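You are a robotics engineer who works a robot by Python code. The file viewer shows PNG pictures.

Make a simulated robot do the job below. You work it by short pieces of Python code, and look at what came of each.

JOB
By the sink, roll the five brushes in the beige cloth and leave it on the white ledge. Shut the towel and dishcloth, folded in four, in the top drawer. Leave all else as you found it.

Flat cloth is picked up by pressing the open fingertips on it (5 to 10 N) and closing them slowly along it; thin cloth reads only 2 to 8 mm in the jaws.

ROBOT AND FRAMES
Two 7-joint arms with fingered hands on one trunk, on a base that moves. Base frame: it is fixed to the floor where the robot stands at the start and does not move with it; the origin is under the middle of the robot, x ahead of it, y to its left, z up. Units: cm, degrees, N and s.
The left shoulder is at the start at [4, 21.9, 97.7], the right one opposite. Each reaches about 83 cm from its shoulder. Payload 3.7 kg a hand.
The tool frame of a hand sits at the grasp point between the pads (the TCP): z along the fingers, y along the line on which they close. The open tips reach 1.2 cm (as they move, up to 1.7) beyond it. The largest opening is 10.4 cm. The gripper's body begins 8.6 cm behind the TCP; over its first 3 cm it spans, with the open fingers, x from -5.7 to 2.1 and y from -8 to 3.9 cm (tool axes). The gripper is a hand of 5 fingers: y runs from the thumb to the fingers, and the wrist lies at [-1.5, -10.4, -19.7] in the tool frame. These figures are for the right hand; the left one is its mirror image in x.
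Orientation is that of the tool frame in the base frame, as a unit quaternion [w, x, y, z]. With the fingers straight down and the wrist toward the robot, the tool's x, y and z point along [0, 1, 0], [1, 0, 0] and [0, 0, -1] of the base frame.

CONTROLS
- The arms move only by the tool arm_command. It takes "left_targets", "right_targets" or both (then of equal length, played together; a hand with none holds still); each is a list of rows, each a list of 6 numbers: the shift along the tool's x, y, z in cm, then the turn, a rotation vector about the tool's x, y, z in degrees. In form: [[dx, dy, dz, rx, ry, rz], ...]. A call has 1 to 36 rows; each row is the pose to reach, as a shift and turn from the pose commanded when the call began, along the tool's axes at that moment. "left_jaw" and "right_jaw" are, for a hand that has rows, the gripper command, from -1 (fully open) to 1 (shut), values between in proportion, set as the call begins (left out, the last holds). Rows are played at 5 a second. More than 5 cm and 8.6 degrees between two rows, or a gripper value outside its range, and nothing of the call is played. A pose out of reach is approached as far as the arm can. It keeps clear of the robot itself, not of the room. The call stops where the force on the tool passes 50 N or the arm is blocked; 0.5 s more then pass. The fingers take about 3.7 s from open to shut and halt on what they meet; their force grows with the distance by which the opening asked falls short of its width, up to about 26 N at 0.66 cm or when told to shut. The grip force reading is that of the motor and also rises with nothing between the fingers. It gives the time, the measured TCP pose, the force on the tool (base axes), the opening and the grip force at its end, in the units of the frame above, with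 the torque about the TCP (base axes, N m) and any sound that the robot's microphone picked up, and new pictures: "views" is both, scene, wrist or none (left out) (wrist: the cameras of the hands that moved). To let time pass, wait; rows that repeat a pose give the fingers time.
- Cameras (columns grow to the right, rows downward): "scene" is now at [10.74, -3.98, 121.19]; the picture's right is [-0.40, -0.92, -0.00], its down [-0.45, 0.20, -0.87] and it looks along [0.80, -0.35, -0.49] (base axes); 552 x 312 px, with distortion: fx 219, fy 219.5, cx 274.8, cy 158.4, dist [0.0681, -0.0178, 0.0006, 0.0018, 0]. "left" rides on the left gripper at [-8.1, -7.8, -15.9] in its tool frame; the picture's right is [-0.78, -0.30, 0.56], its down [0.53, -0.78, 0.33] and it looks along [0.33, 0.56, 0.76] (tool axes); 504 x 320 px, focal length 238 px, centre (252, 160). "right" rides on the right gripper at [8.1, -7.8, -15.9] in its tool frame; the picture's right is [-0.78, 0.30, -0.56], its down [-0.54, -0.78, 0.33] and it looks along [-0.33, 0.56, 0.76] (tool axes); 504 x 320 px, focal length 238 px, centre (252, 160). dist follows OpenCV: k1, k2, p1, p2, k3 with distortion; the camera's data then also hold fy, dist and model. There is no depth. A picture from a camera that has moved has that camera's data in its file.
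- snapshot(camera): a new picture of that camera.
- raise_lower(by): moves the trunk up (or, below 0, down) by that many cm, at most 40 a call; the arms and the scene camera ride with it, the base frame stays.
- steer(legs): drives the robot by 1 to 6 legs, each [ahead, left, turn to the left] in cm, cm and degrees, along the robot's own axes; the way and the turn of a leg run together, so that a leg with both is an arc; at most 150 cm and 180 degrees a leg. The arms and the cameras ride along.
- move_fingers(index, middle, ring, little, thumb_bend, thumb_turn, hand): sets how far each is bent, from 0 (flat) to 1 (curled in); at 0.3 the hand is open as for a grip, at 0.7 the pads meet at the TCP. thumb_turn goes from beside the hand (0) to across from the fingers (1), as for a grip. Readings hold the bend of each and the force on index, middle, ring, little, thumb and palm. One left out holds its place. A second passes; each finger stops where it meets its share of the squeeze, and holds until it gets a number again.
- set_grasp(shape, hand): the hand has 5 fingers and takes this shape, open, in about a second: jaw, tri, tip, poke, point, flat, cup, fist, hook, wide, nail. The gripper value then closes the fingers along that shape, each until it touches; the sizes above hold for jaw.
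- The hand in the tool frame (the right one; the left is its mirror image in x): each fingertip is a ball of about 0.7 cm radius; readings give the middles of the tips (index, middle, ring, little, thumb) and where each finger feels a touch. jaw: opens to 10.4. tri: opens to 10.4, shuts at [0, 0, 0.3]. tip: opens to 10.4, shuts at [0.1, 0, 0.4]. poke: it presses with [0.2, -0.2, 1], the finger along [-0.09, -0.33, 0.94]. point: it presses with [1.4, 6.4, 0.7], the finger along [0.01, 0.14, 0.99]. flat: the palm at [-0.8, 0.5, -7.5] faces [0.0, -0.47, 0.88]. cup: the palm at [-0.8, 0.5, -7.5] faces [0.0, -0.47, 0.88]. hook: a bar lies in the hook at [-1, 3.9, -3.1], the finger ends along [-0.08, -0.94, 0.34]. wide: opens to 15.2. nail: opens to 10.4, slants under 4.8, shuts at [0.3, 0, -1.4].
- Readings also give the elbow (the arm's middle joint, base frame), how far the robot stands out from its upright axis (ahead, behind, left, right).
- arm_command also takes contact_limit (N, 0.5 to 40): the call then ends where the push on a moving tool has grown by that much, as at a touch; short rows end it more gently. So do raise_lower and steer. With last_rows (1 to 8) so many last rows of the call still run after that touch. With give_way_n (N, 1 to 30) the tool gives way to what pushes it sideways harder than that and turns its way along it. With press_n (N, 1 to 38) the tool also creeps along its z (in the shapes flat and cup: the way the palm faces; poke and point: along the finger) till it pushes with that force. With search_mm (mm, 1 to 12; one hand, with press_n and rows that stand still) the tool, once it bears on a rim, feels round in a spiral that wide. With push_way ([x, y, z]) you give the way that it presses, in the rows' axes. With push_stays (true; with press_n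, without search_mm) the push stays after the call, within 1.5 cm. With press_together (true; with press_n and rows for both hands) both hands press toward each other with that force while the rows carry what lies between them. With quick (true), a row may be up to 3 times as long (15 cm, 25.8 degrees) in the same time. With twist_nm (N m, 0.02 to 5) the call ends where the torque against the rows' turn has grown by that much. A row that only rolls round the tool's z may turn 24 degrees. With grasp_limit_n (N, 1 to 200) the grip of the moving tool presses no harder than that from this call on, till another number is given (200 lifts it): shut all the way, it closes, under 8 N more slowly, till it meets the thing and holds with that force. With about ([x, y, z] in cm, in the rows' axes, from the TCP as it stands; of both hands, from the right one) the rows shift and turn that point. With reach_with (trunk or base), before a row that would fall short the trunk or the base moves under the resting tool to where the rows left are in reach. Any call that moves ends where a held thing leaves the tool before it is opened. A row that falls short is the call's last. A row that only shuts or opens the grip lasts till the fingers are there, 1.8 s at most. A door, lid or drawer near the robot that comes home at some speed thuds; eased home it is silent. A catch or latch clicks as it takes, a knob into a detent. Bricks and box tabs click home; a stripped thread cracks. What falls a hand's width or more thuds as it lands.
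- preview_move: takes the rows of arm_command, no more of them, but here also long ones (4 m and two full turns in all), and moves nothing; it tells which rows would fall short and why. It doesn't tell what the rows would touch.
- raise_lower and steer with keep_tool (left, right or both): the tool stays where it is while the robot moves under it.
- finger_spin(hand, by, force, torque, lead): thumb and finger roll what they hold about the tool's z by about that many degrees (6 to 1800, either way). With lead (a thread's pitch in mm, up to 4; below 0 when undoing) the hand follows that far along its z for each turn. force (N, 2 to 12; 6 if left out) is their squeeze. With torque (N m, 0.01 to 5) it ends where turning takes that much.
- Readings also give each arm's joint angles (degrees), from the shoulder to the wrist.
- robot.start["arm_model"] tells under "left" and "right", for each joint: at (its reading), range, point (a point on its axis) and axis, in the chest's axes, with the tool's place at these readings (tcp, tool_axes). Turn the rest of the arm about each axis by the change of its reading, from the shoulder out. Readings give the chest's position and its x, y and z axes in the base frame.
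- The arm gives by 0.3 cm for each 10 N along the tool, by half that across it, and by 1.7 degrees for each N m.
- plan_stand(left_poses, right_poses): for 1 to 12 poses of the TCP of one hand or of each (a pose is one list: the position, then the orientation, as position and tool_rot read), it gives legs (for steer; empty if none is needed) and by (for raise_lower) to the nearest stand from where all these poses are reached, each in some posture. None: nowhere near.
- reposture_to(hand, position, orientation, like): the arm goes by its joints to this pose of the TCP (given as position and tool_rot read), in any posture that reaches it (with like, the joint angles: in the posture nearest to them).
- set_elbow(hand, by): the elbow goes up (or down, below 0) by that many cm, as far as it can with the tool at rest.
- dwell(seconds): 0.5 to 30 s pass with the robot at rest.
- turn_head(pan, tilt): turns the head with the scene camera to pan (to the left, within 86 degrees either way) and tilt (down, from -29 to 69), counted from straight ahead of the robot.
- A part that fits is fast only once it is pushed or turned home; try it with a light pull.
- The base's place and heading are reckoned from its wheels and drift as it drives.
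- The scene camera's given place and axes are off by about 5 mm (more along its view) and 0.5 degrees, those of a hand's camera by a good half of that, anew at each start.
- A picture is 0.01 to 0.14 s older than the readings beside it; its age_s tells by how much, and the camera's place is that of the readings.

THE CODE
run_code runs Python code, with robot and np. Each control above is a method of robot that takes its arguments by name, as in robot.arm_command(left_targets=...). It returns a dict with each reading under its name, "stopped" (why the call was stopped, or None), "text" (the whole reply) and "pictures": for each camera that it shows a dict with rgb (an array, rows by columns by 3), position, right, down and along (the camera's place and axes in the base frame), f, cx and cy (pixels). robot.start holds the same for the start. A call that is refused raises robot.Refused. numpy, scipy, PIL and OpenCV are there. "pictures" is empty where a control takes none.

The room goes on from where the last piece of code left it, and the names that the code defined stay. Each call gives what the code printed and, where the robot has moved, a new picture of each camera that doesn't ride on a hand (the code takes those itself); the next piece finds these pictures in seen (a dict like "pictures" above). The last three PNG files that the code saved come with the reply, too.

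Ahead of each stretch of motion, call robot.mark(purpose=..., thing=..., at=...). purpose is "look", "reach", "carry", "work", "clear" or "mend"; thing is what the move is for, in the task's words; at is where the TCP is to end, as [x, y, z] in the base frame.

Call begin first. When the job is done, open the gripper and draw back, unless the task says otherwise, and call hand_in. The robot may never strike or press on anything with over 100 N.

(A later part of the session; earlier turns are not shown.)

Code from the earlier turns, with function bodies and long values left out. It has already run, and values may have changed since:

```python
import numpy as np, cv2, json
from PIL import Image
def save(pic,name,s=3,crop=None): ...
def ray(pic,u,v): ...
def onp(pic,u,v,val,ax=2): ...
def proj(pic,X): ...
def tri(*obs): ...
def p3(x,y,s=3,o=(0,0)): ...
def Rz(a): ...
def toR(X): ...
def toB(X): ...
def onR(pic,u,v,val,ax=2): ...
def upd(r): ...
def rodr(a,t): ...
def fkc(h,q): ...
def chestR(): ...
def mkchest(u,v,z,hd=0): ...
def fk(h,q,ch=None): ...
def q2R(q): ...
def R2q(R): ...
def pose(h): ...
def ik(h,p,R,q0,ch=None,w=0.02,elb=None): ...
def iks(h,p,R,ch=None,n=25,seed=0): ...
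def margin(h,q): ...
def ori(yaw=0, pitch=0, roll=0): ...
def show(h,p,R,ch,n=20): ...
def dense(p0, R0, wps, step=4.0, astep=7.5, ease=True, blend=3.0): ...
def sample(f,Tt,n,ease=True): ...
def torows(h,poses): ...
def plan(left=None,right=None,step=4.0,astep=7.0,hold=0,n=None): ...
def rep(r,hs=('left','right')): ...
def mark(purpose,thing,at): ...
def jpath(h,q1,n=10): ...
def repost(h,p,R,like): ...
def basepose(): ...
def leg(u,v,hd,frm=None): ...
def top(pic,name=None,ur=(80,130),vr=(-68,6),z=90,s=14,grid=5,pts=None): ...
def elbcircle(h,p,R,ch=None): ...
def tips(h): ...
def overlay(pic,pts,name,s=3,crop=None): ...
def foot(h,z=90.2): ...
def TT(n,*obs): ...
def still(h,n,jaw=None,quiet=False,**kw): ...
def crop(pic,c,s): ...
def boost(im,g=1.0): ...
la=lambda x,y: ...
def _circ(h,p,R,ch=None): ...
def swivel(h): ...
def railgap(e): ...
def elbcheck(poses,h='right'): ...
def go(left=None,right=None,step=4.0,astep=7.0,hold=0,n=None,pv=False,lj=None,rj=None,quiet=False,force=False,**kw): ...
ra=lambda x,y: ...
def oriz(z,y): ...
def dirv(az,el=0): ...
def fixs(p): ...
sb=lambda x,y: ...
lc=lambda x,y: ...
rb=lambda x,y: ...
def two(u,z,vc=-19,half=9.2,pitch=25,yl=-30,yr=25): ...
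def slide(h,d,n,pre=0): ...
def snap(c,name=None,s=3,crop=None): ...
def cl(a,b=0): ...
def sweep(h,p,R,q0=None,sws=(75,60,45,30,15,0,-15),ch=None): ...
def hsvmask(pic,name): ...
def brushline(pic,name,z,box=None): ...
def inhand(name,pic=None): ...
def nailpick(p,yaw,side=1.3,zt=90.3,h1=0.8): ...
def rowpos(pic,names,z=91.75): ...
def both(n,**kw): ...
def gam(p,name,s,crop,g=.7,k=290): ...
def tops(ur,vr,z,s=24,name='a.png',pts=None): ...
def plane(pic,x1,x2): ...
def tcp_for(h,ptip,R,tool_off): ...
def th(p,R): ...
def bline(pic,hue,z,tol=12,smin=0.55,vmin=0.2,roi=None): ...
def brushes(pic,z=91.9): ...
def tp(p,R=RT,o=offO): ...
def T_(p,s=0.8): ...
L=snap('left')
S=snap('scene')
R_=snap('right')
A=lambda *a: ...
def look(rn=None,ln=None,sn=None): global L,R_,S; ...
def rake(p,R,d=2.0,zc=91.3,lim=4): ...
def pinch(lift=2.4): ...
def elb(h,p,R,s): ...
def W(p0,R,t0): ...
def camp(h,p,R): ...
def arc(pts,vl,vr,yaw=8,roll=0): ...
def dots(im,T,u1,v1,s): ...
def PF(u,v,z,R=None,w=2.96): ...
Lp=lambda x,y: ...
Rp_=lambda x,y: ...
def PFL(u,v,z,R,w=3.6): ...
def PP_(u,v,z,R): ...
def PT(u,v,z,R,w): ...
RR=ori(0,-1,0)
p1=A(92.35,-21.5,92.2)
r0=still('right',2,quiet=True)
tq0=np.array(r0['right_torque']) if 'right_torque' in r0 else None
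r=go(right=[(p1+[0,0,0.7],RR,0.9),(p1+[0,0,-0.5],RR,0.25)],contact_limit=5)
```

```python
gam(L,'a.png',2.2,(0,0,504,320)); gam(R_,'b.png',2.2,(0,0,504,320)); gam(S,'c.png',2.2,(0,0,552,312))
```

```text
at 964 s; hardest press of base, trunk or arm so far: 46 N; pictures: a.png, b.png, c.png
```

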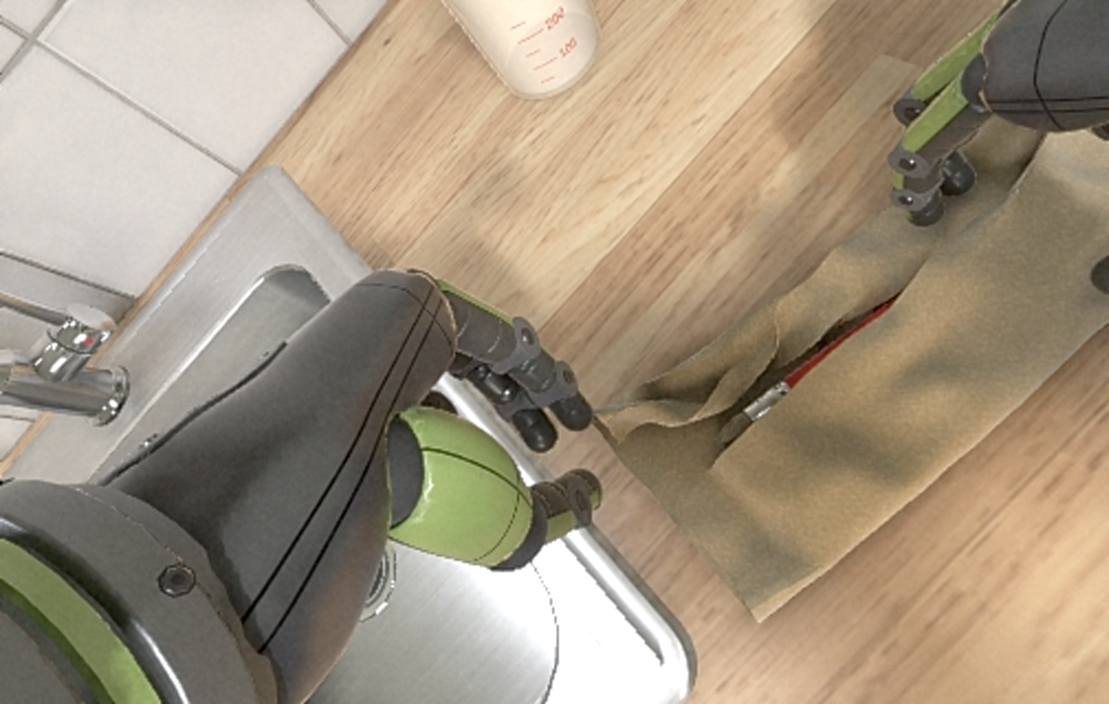

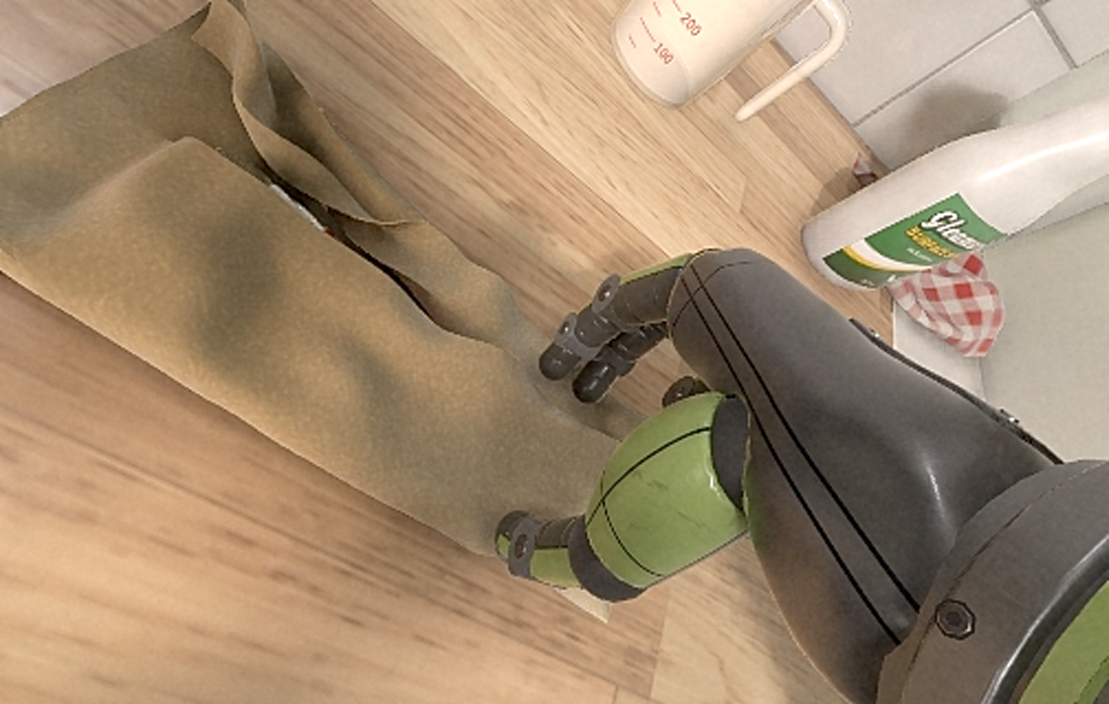

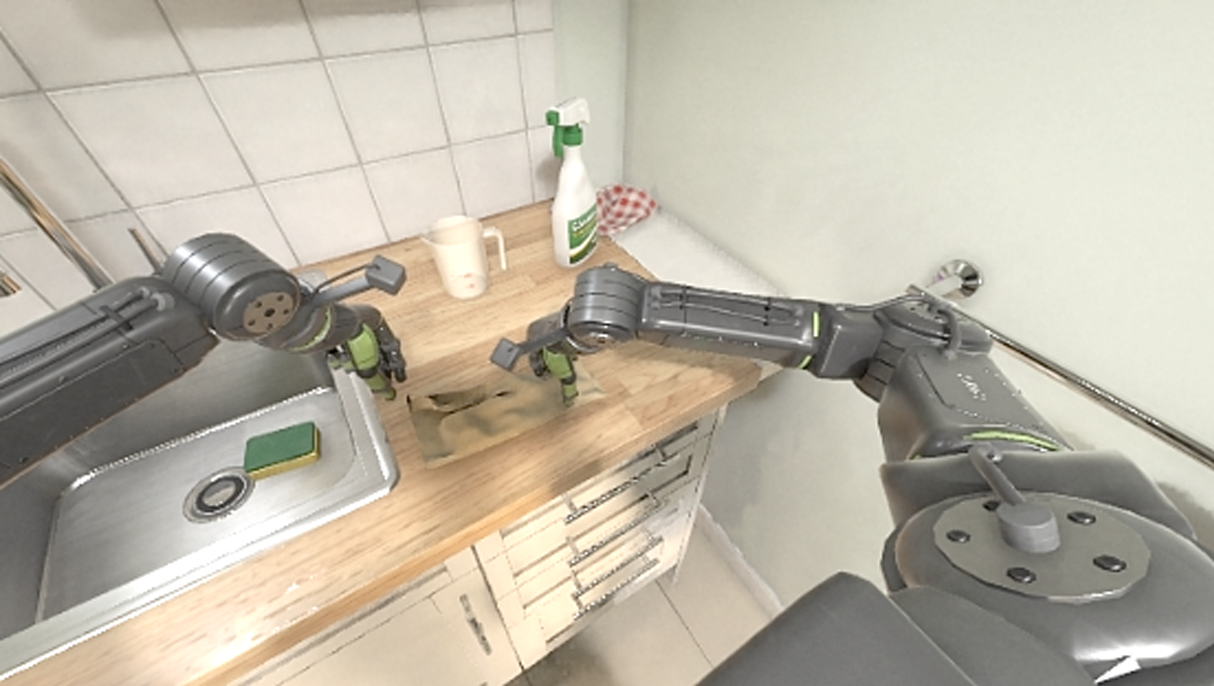

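```python
def gz(p,name,s,crop,g=.7,k=290,grid=10):
    im=np.clip((p['rgb']/255.)**g*k,0,255).astype('u1')[crop[1]:crop[3],crop[0]:crop[2]]
    im=cv2.resize(im,None,fx=s,fy=s,interpolation=cv2.INTER_CUBIC).copy()
    for x in range(int(np.ceil(crop[0]/grid))*grid,crop[2],grid):
        X=int((x-crop[0]+.5)*s); cv2.line(im,(X,0),(X,8),(0,255,255),1)
        if x%(2*grid)==0: cv2.putText(im,str(x),(X-12,20),0,.4,(0,255,255),1)
    for y in range(int(np.ceil(crop[1]/grid))*grid,crop[3],grid):
        Y=int((y-crop[1]+.5)*s); cv2.line(im,(0,Y),(8,Y),(0,255,255),1)
        if y%(2*grid)==0: cv2.putText(im,str(y),(10,Y+4),0,.4,(0,255,255),1)
    Image.fromarray(im).save(name)
gz(L,'a.png',7,(250,110,410,230)); gz(R_,'b.png',7,(60,0,220,120)); gz(S,'c.png',10,(170,160,280,220))
```

```text
at 964 s; hardest press of base, trunk or arm so far: 46 N; pictures: a.png, b.png, c.png
```

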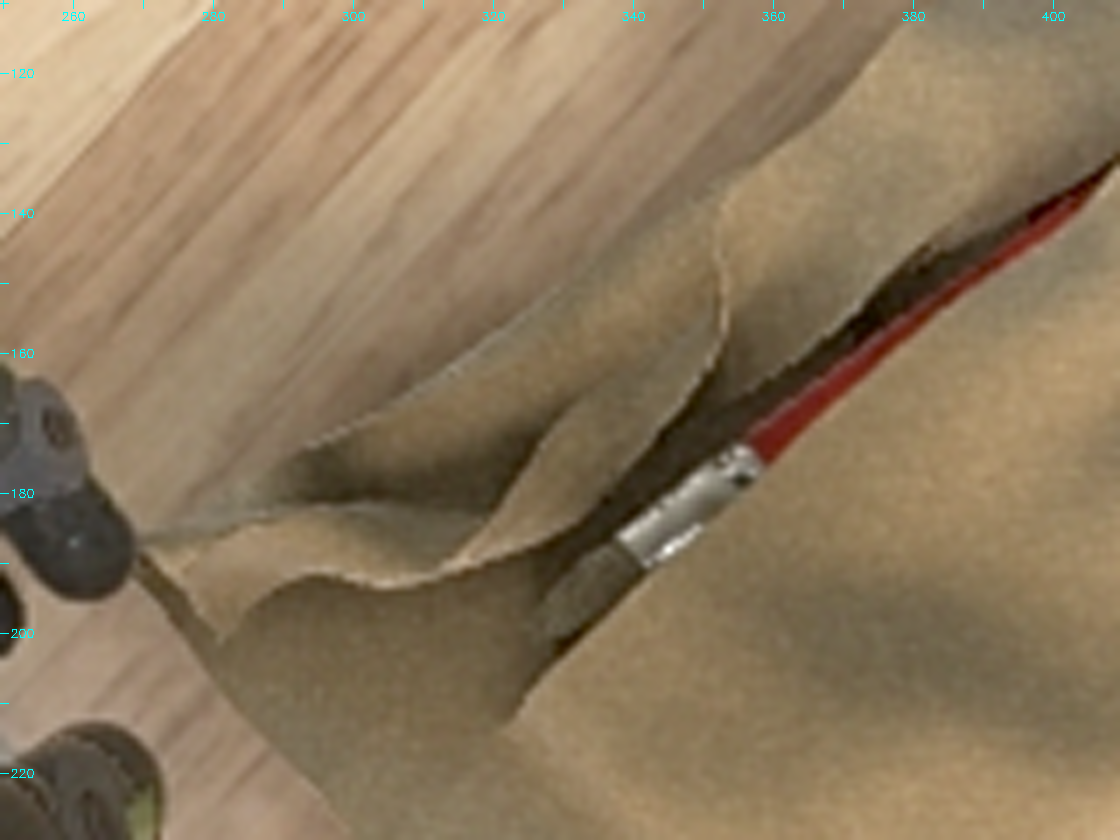

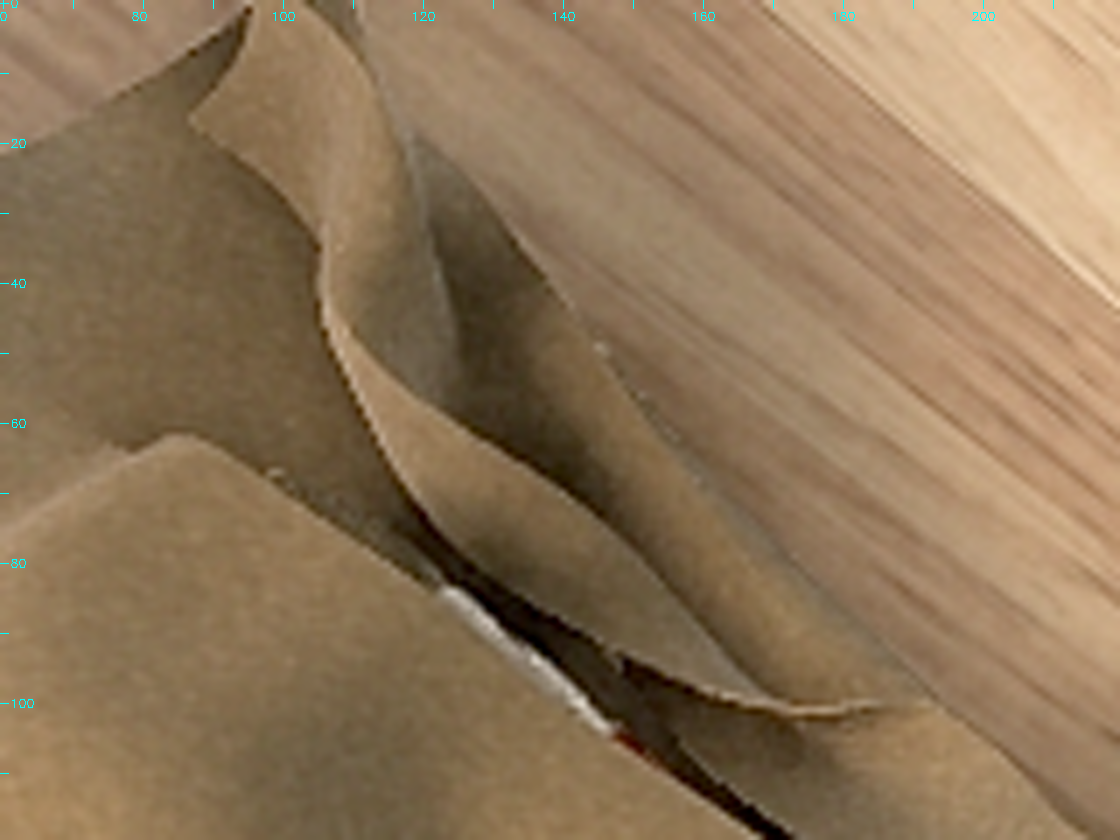

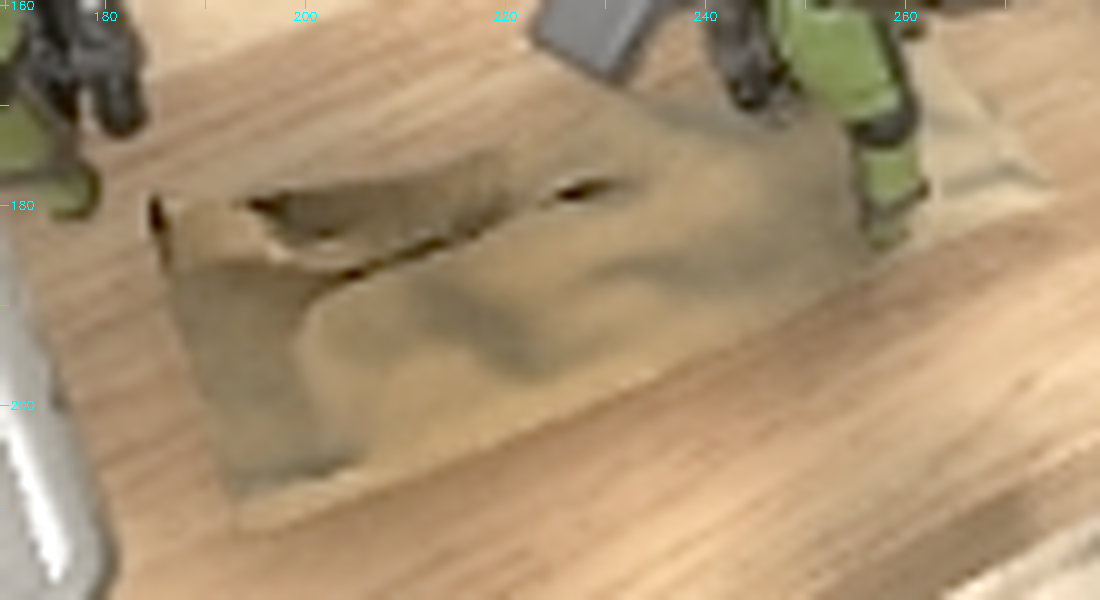

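```python
TT('dog-ear',(L,281,201),(R_,86.5,16.5))
TT('twist',(L,314,190),(R_,106,43))
TT('hem turn',(L,353,152),(R_,172,101))
TT('hem far',(L,353,138),(R_,192,100))
TT('inner corner',(L,323,212),(R_,85,61))
TT('fold mid',(L,292,175),(R_,119,20))
# epipolar matching along the hem
def curve3d(pa,ptsa,pb,ptsb):
    ptsb=np.array(ptsb,float); t=np.linspace(0,len(ptsb)-1,300)
    cb=np.stack([np.interp(t,np.arange(len(ptsb)),ptsb[:,k]) for k in (0,1)],1)
    for (x,y) in ptsa:
        res=[tri((pa,x,y),(pb,*c)) for c in cb]
        e=[np.max(r_[1]) for r_ in res]; i=int(np.argmin(e)); print((x,y),cb[i].round(0),toR(res[i][0]).round(1),round(float(e[i]),2))
curve3d(L,[(281,201),(287,194),(295,191.5),(305,193.5),(314,191),(325,187.5),(333,184),(342,173),(350,163),(353,152),(353,138)],R_,[(86.5,16.5),(96,24),(105,34),(106,45),(112,62),(122,77),(134,86),(150,94),(165,100),(175,101.5),(192,100)])
print('ridge')
curve3d(L,[(270,187),(280,185),(290,182.5),(300,181.5),(310,182),(318,183)],R_,[(102,0),(110,8),(116,20),(121,35),(124,50),(125,58)])
```

```text
dog-ear [98.9 -4.  91.7] [0.01, 0.01]
twist [96.6 -7.1 93.5] [0.15, 0.15]
hem turn [ 96.7 -12.4  92.2] [0.1, 0.1]
hem far [ 97.6 -13.6  92.6] [0.0, 0.0]
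inner corner [95.  -6.3 92.2] [0.17, 0.17]
fold mid [99.  -6.6 93.6] [0.32, 0.32]
(281, 201) [87. 17.] [98.9 -4.  91.6] 0.0
(287, 194) [100.  29.] [99.1 -5.  91.2] 0.0
(295, 191.5) [108.  51.] [99.2 -5.7 89.2] 0.0
(305, 193.5) [103.  32.] [97.1 -6.3 93.6] 0.0
(314, 191) [112.  62.] [97.2 -7.2 91. ] 0.0
(325, 187.5) [120.  74.] [96.6 -8.2 91.2] 0.0
(333, 184) [127.  81.] [96.2 -9.  91.6] 0.0
(342, 173) [144.  91.] [ 96.3 -10.4  91.7] 0.01
(350, 163) [160.  98.] [ 96.2 -11.5  92.1] 0.0
(353, 152) [175. 101.] [ 96.7 -12.5  92.2] 0.0
(353, 138) [192. 100.] [ 97.6 -13.6  92.6] 0.0
ridge
(270, 187) [106.   4.] [100.7  -4.3  92.1] 0.0
(280, 185) [111.  10.] [99.7 -5.3 93. ] 0.0
(290, 182.5) [118.  25.] [99.3 -6.2 92.6] 0.0
(300, 181.5) [122.  41.] [98.7 -7.  92. ] 0.0
(310, 182) [123.  44.] [97.7 -7.5 93.1] 0.0
(318, 183) [121.  34.] [96.5 -7.8 95.2] 0.0
at 964 s; hardest press of base, trunk or arm so far: 46 N; pictures: none, as the robot has not moved
```

```python
Rl=ori(-48,0,-4); Rr=ori(0,-5,4)
pl=A(97.8,-6.8,96.0); pr=A(94.5,-23.0,98.0)
print(camp('left',pl,Rl),camp('right',pr,Rr))
mark('reach','beige cloth',pl)
go(left=[(A(98.2,-4,98.2),ori(-28,-5,-8)),(pl,Rl)],right=[(A(92.3,-21.6,95.5),ori(0,-1,0)),(pr,Rr)],step=1.5,lj=0.22,hold=2)
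look(); gz(L,'a.png',4,(180,80,460,290)); gz(R_,'b.png',5,(20,0,240,160)); print(tips('left'))
```

```text
[ 87.4  -5.7 112.4] [ 88.2 -16.  115. ]
t 965.7 stopped: None
  left [97.8 -6.8 96.1] z [-0.05, -0.05, -1.0] yaw -48 F [-1.9 -0.2  0. ] w 4.02 gf 0.0 ff [0.0, 0.0, 0.0, 0.0, 0.0, 0.0] elb [ 78.2  28.7 116.6] q [ 80.  14. -86.  78.  71. -53.  21.]
  right [ 94.5 -22.9  98.1] z [-0.08, 0.06, -0.99] yaw 0 F [-0.3 -0.3  0. ] w 5.2 gf 0.2 ff [0.0, 0.0, 0.0, 0.0, 0.0, 0.1] elb [ 64.6 -45.2 112.3] q [ 58.  54. -55. 109.  54. -79.  48.]
[[ 98.9  -9.4  95.7]
 [100.3  -8.1  95.7]
 [ 99.4  -4.3 101.5]
 [100.2  -3.5 102. ]
 [ 95.9  -4.7  95.8]]
at 966 s; hardest press of base, trunk or arm so far: 46 N; pictures: scene, a.png, b.png
```

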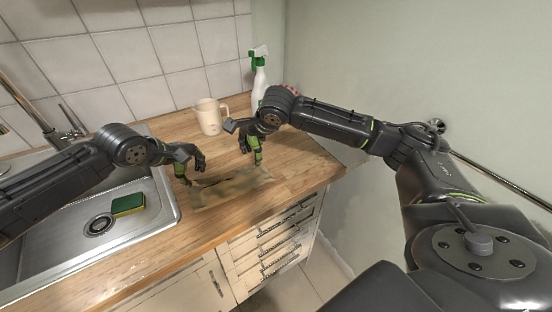

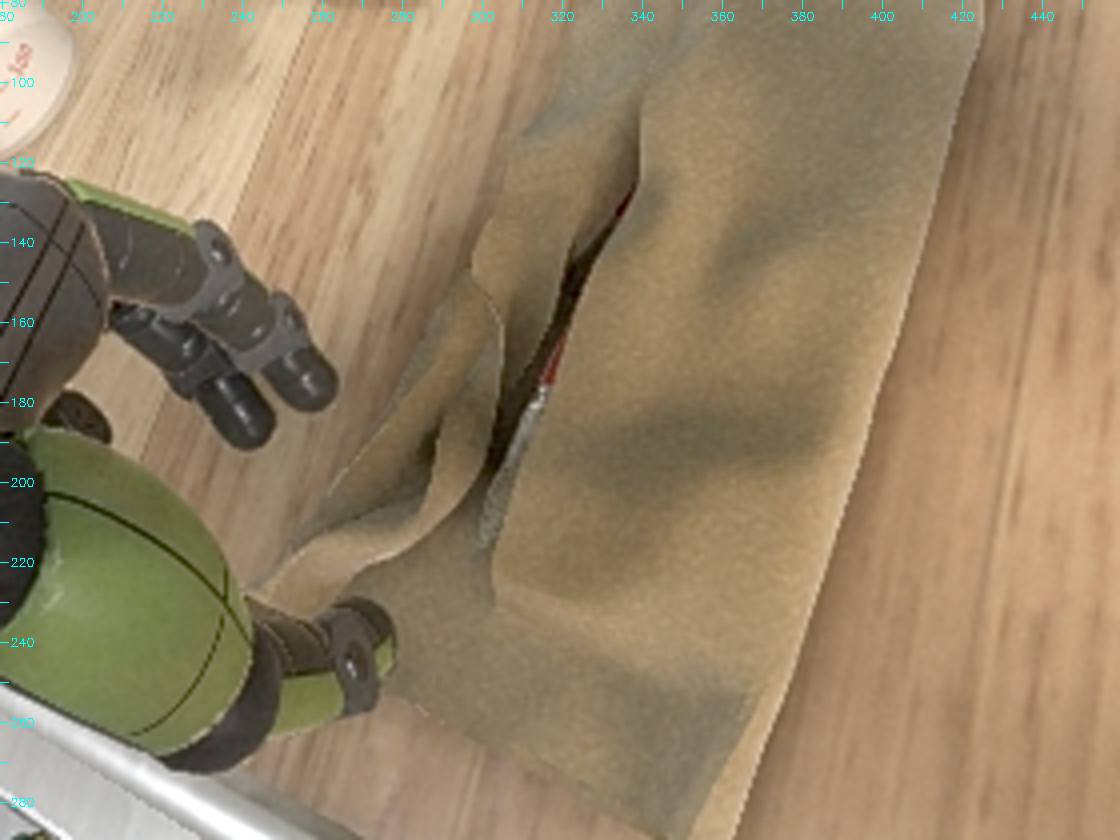

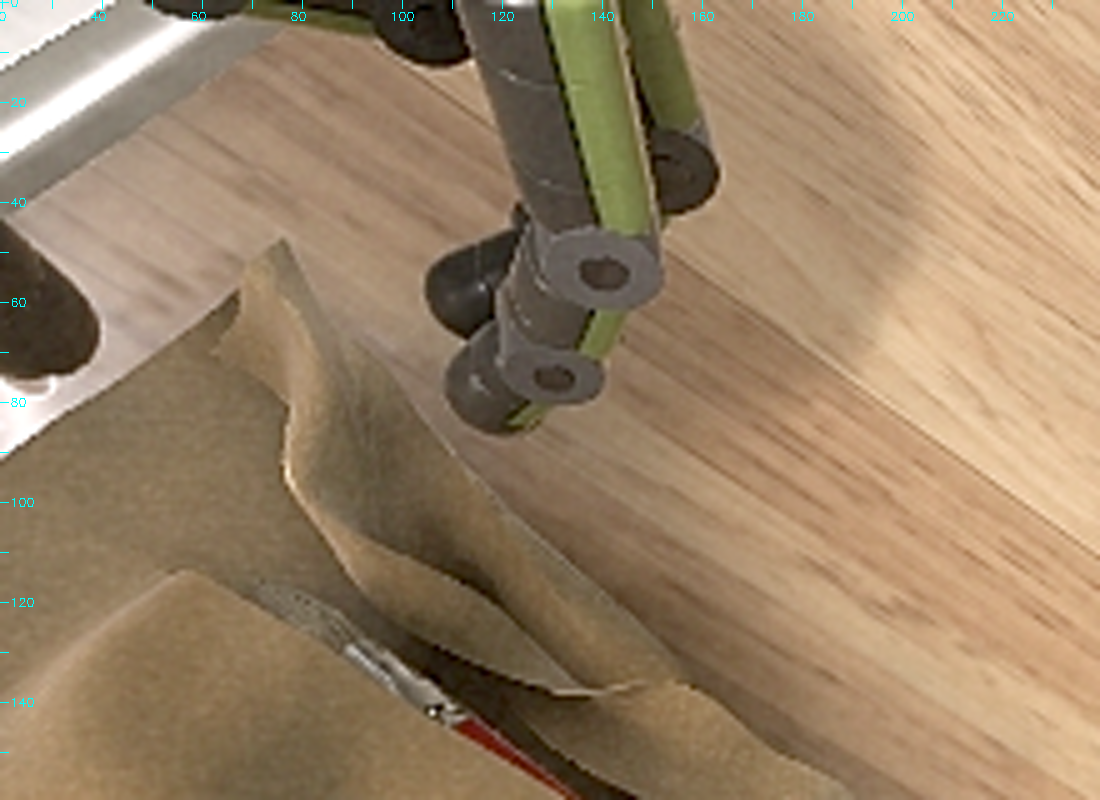

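```python
curve3d(L,[(268,224),(272,221),(278,218),(283,214),(290,208),(297,200),(302,190),(304,178),(305,165),(301,154)],R_,[(62,70),(69,75),(77,81),(76.5,92),(79,99),(84,106),(92,117),(104,127),(120,135),(135,138),(148,137),(155,136)])
print('ridge')
curve3d(L,[(246,226),(254,217),(262,213),(270,210),(278,207),(284,204)],R_,[(76,48),(79,58),(84,68),(87,78),(86,90),(84,100)])
print('lip')
curve3d(L,[(284,208),(287,200),(288,192),(291,180),(296,168),(300,158)],R_,[(78,97),(86,104),(100,111),(114,117),(124,127),(133,136),(145,137)])
print('fold')
curve3d(L,[(258,210),(264,198),(274,186),(284,168),(296,148)],R_,[(76,48),(86,64),(97,74),(112,92),(130,111),(154,135)])
tops((86,104),(-16,0),92,s=32)
```

```text
(268, 224) [77. 84.] [98.5 -5.6 91.6] 0.0
(272, 221) [77. 88.] [97.9 -6.  92. ] 0.01
(278, 218) [78. 95.] [97.5 -6.4 92. ] 0.0
(283, 214) [ 81. 101.] [97.1 -6.9 92. ] 0.0
(290, 208) [ 88. 111.] [96.9 -7.6 91.5] 0.0
(297, 200) [ 97. 121.] [96.6 -8.7 91. ] 0.0
(302, 190) [113. 132.] [97.  -9.9 89.7] 0.0
(304, 178) [117. 133.] [ 96.2 -10.8  91.7] 0.0
(305, 165) [106. 128.] [ 94.7 -10.8  95.7] 0.0
(301, 154) [ 91. 116.] [ 93.9 -10.5  98.8] 0.0
ridge
(246, 226) [81. 61.] [100.4  -4.8  92.3] 0.0
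(254, 217) [85. 71.] [99.4 -5.8 92.9] 0.0
(262, 213) [87. 80.] [98.8 -6.4 92.7] 0.0
(270, 210) [86. 88.] [98.1 -6.8 92.9] 0.0
(278, 207) [85. 96.] [97.2 -7.3 93.1] 0.0
(284, 204) [ 84. 100.] [96.7 -7.7 93.5] 0.08
lip
(284, 208) [ 85. 103.] [96.9 -7.4 92.4] 0.0
(287, 200) [114. 117.] [99.1 -8.8 88.1] 0.0
(288, 192) [110. 115.] [97.7 -9.2 91.1] 0.0
(291, 180) [116. 119.] [ 97.1 -10.1  92.4] 0.0
(296, 168) [122. 125.] [ 96.5 -11.1  93.5] 0.0
(300, 158) [127. 130.] [ 96.  -11.8  94.3] 0.0
fold
(258, 210) [104.  82.] [100.7  -6.6  90.6] 0.0
(264, 198) [110.  89.] [99.7 -7.9 91.8] 0.0
(274, 186) [124. 105.] [99.5 -9.5 90.9] 0.0
(284, 168) [138. 119.] [ 98.6 -11.3  91.7] 0.0
(296, 148) [154. 135.] [ 97.8 -13.5  92.2] 0.02
at 966 s; hardest press of base, trunk or arm so far: 46 N; pictures: a.png
```

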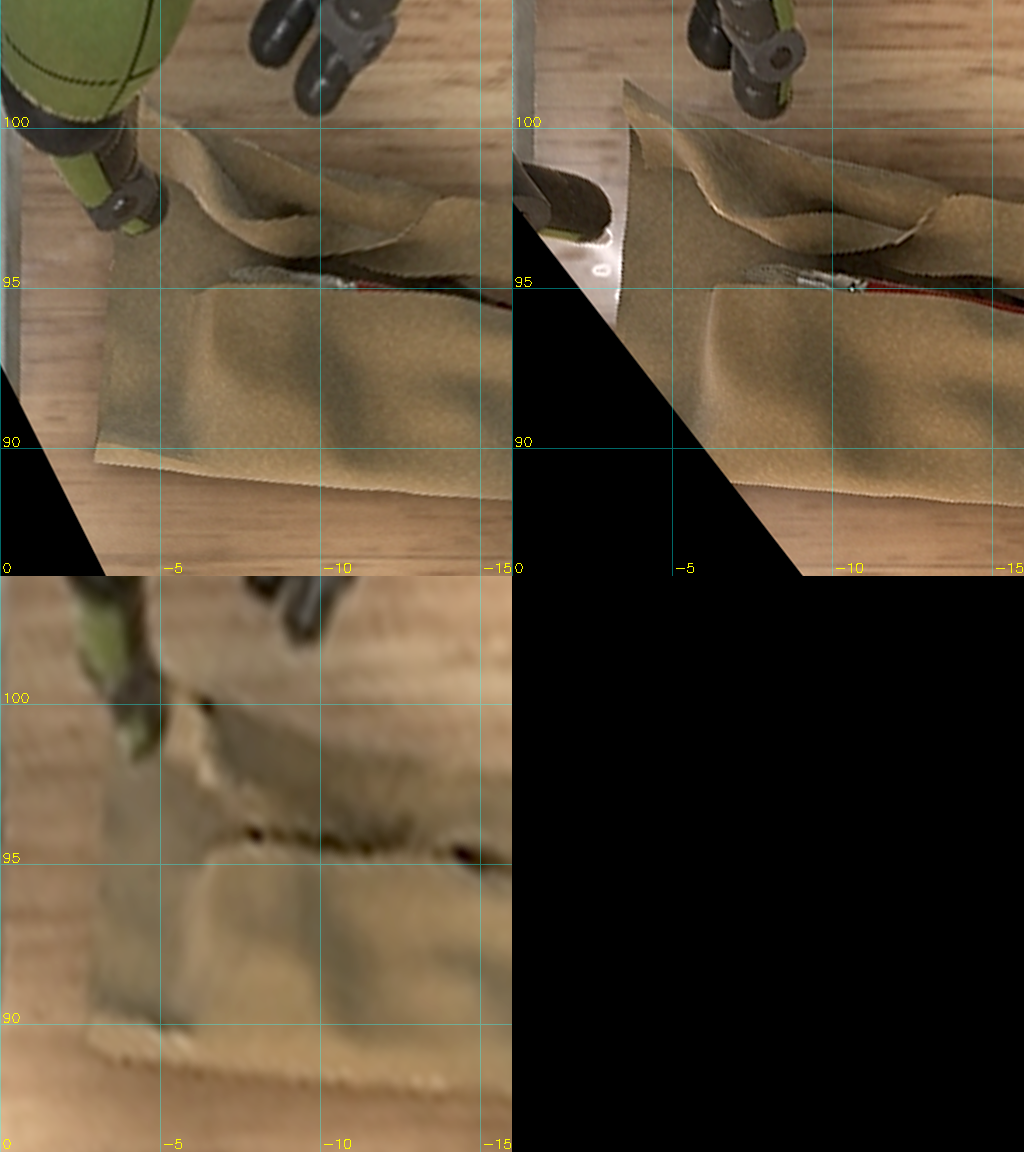

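```python
Rl=ori(-48,0,-2)
mark('reach','beige cloth',A(97.7,-6.9,92.4))
go(left=[(A(97.7,-6.9,94.2),Rl),(A(97.7,-6.9,92.4),Rl)],step=0.6,lj=0.42,hold=1,contact_limit=3)
print(tips('left'))
look(); gz(L,'a.png',4,(180,80,460,290))
still('left',5,1.0,grasp_limit_n=11)
print(tips('left'))
look(); gz(L,'b.png',4,(180,80,460,290)); gz(R_,'c.png',5,(20,0,240,160))
```

```text
t 967.7 stopped: None
  left [97.7 -6.9 92.4] z [-0.03, -0.02, -1.0] yaw -48 F [-1.7  0.3  0.5] w 2.98 gf 0.0 ff [0.0, 0.0, 0.0, 0.1, 0.0, 0.0] elb [ 78.   28.  115.3] q [ 78.  12. -90.  77.  67. -49.  23.]
[[ 98.5  -9.2  91.9]
 [ 99.8  -7.8  91.9]
 [ 99.2  -4.7  97.8]
 [100.   -3.7  98.5]
 [ 96.2  -5.1  92.1]]
t 970.6 stopped: None
  left [97.7 -6.9 92.4] z [-0.03, -0.02, -1.0] yaw -48 F [-1.3  0.2  1. ] w 0.0 gf 11.0 ff [0.0, 0.0, 0.0, 0.0, 0.0, 0.0] elb [ 78.1  28.  115.3] q [ 78.  12. -90.  77.  67. -50.  23.]
[[ 97.1  -7.6  92. ]
 [ 98.4  -6.5  91.8]
 [ 99.3  -4.7  98.8]
 [100.2  -3.9  99.2]
 [ 96.8  -6.1  92. ]]
at 971 s; hardest press of base, trunk or arm so far: 46 N; pictures: scene, a.png, b.png, c.png
```

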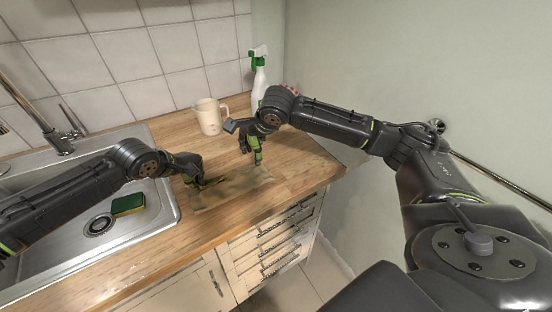

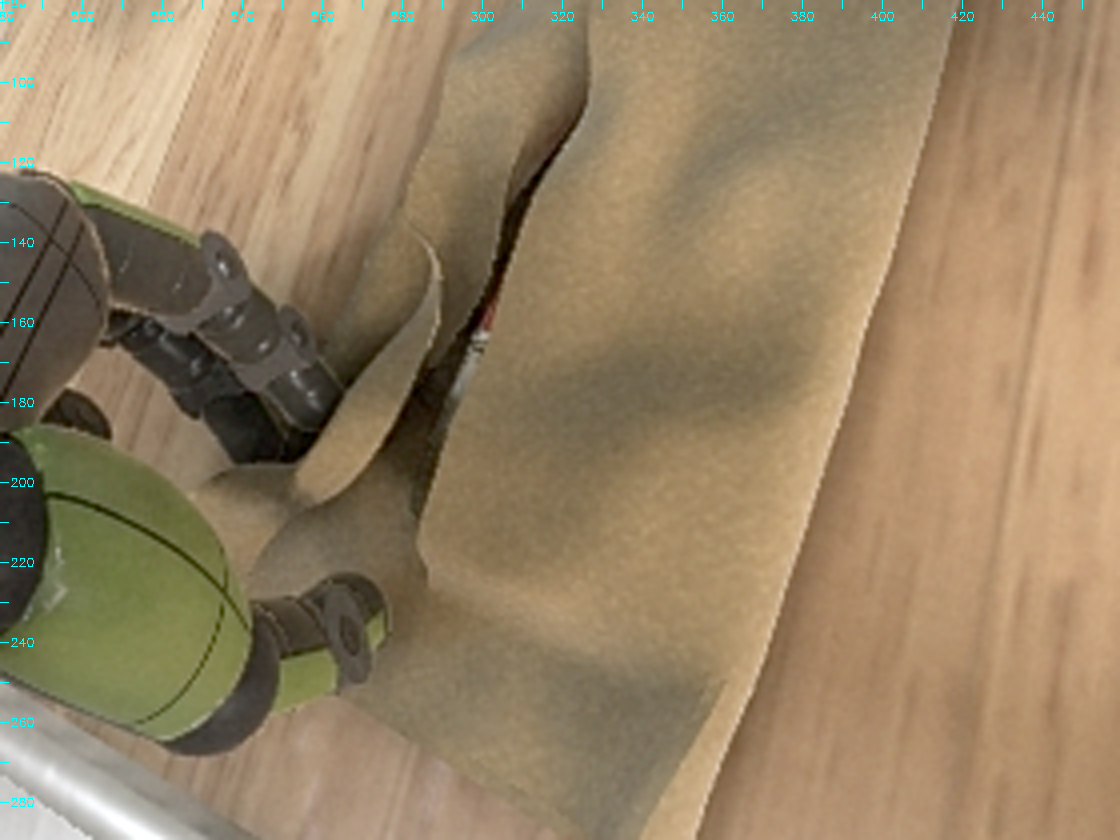

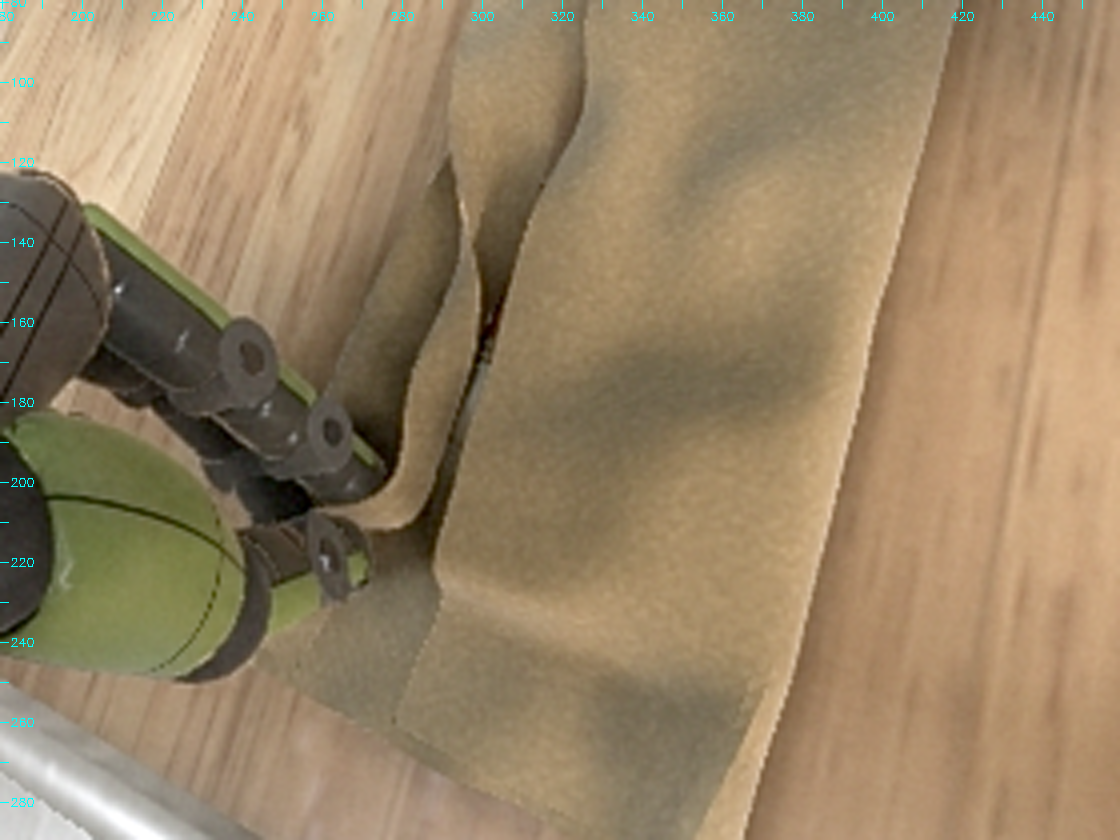

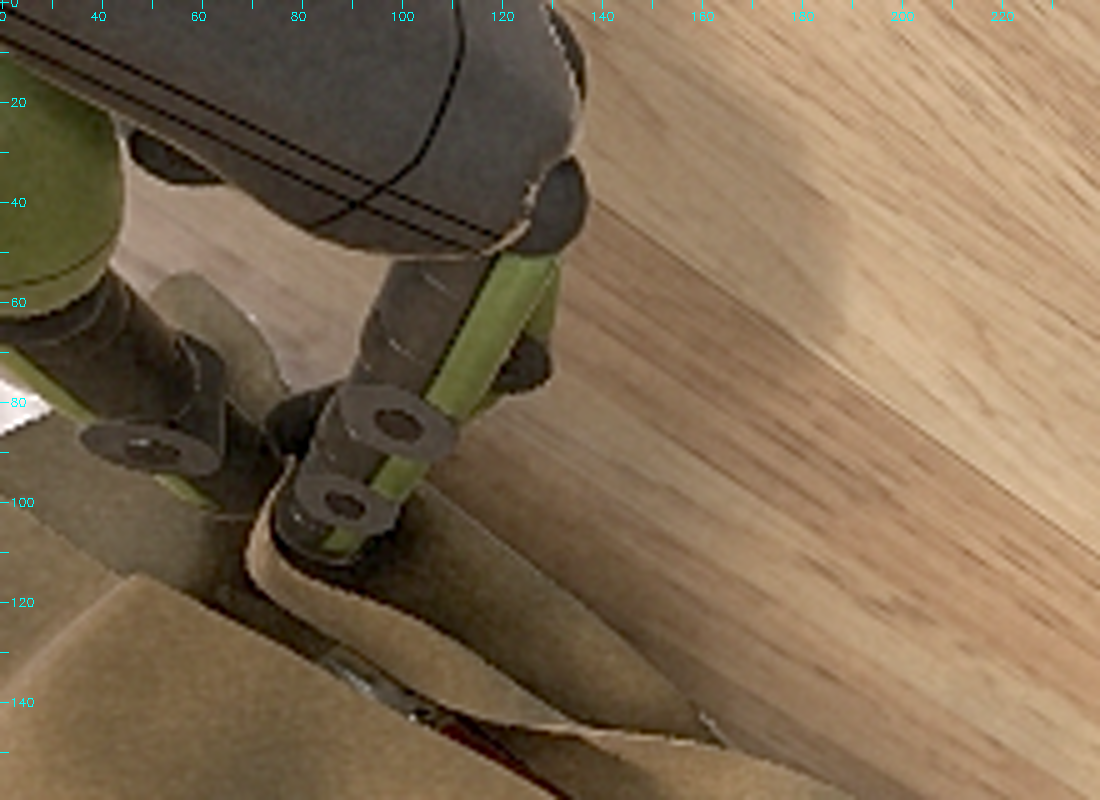

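```python
mark('work','beige cloth',A(98.0,-6.0,97.6))
go(left=[(A(97.8,-6.8,94.5),ori(-45,0,-3)),(A(98.0,-6.0,97.6),ori(-30,0,-6))],step=0.7,hold=1)
look(); gam(L,'a.png',2.2,(0,0,504,320)); gam(R_,'b.png',2.2,(0,0,504,320)); gz(S,'c.png',8,(160,140,300,230))
```

```text
t 972.9 stopped: None
  left [98.  -6.  97.6] z [-0.06, -0.09, -0.99] yaw -30 F [-1.5 -0.3 -0.2] w 0.0 gf 11.0 ff [0.1, 0.1, 0.0, 0.1, 0.1, 0.1] elb [ 78.2  29.2 117.3] q [ 81.  14. -86.  84.  60. -59.  47.]
at 973 s; hardest press of base, trunk or arm so far: 46 N; pictures: scene, a.png, b.png, c.png
```

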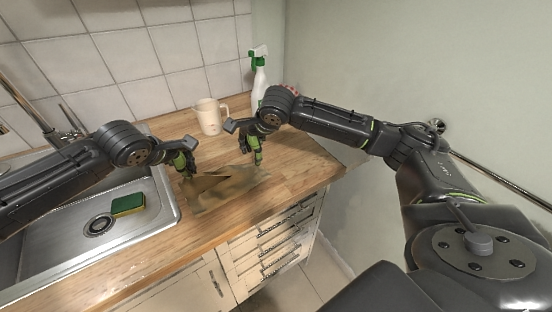

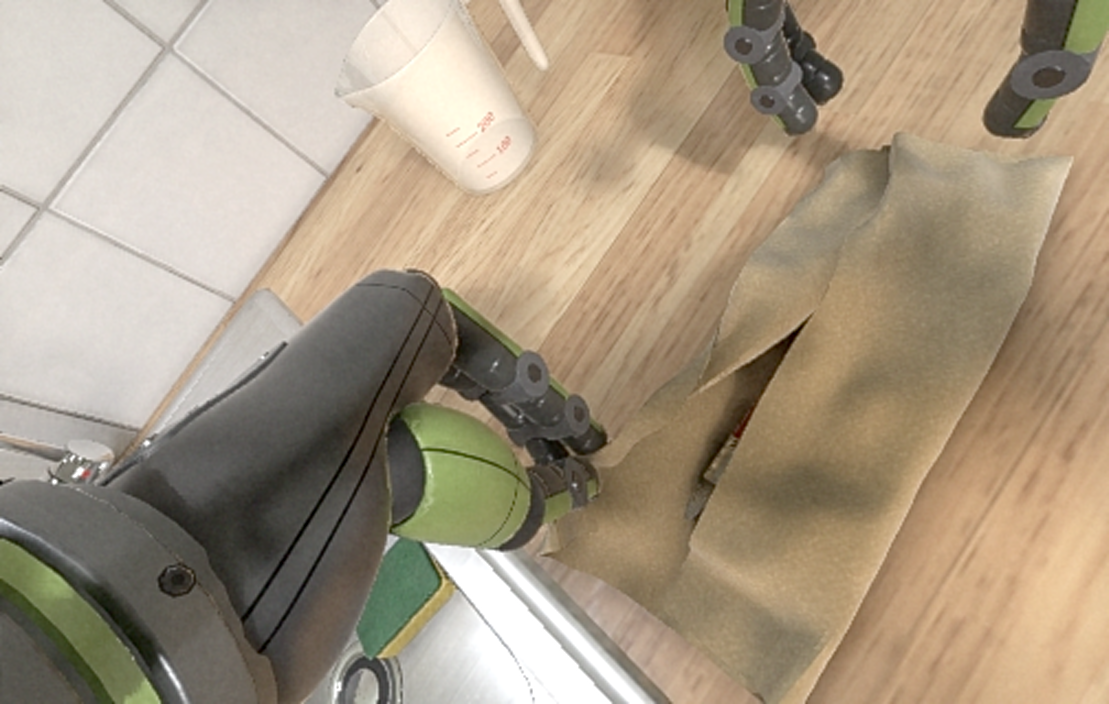

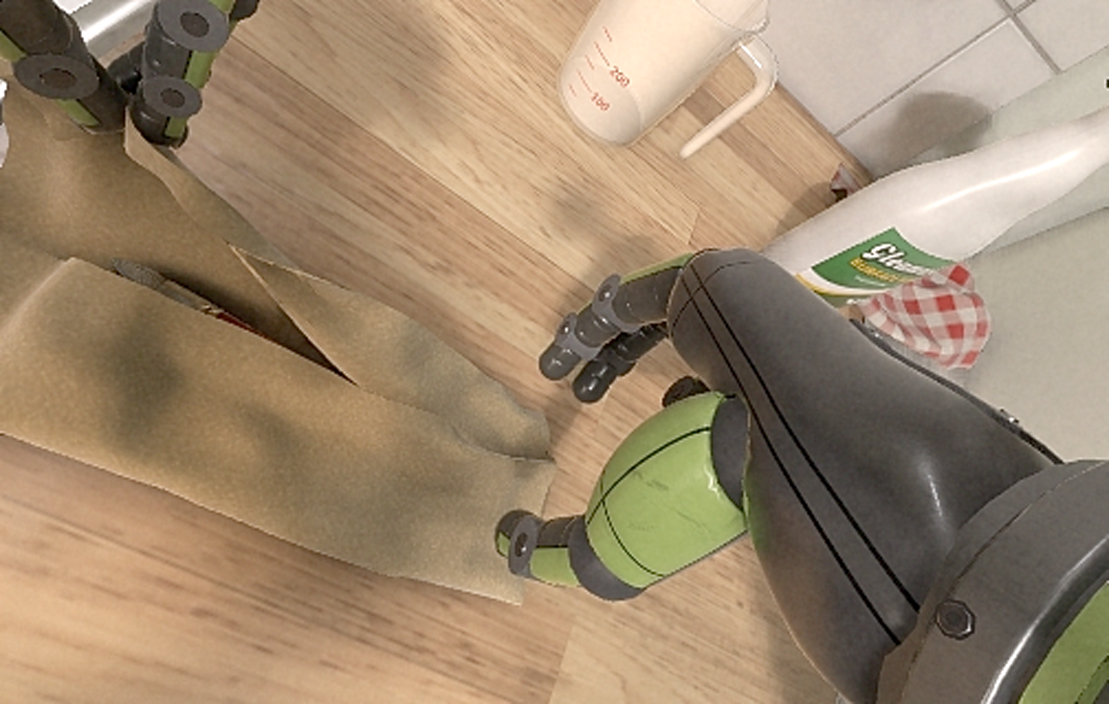

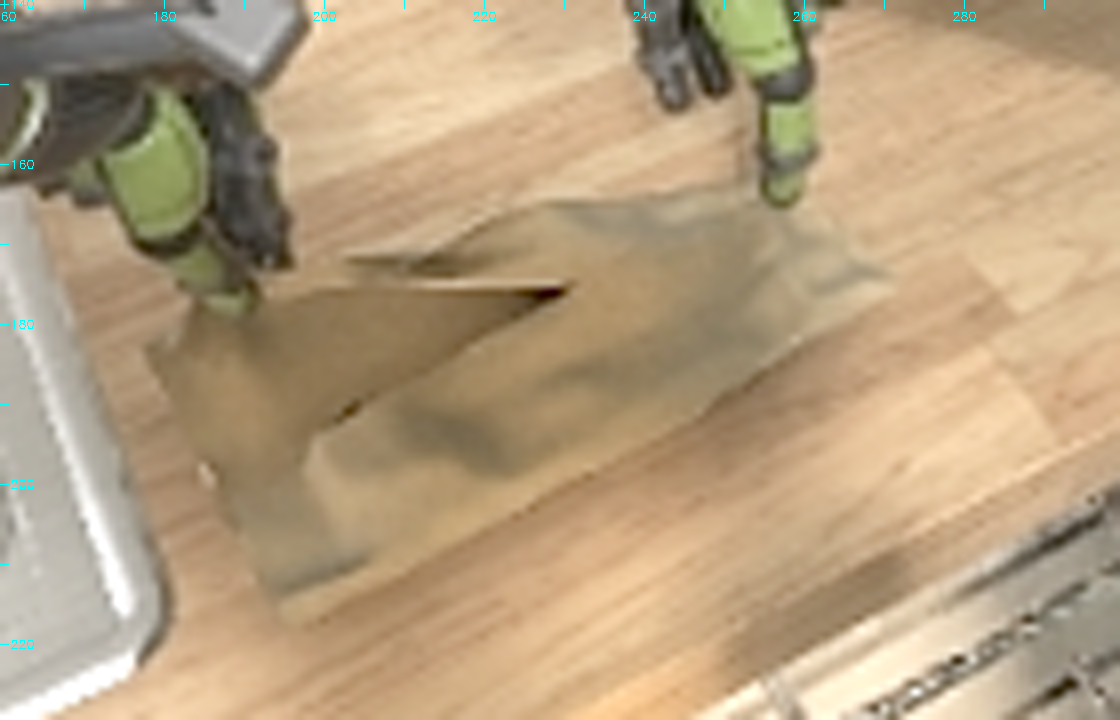

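```python
mark('work','beige cloth',A(99.0,-5.5,99.6))
go(left=[(A(99.0,-5.5,99.6),ori(-15,-5,-8))],step=0.6,hold=1)
look(); gam(L,'a.png',2.2,(0,0,504,320)); gam(R_,'b.png',2.2,(0,0,504,320)); tops((84,104),(-29,0),92,s=20,name='c.png')
```

```text
t 974.2 stopped: None
  left [99.1 -5.5 99.6] z [-0.12, -0.11, -0.99] yaw -15 F [-1.5 -0.4  0. ] w 0.0 gf 11.5 ff [0.1, 0.0, 0.1, 0.1, 0.0, 0.0] elb [ 78.7  27.4 119. ] q [ 84.  11. -86.  80.  61. -68.  61.]
at 974 s; hardest press of base, trunk or arm so far: 46 N; pictures: scene, a.png, b.png, c.png
```

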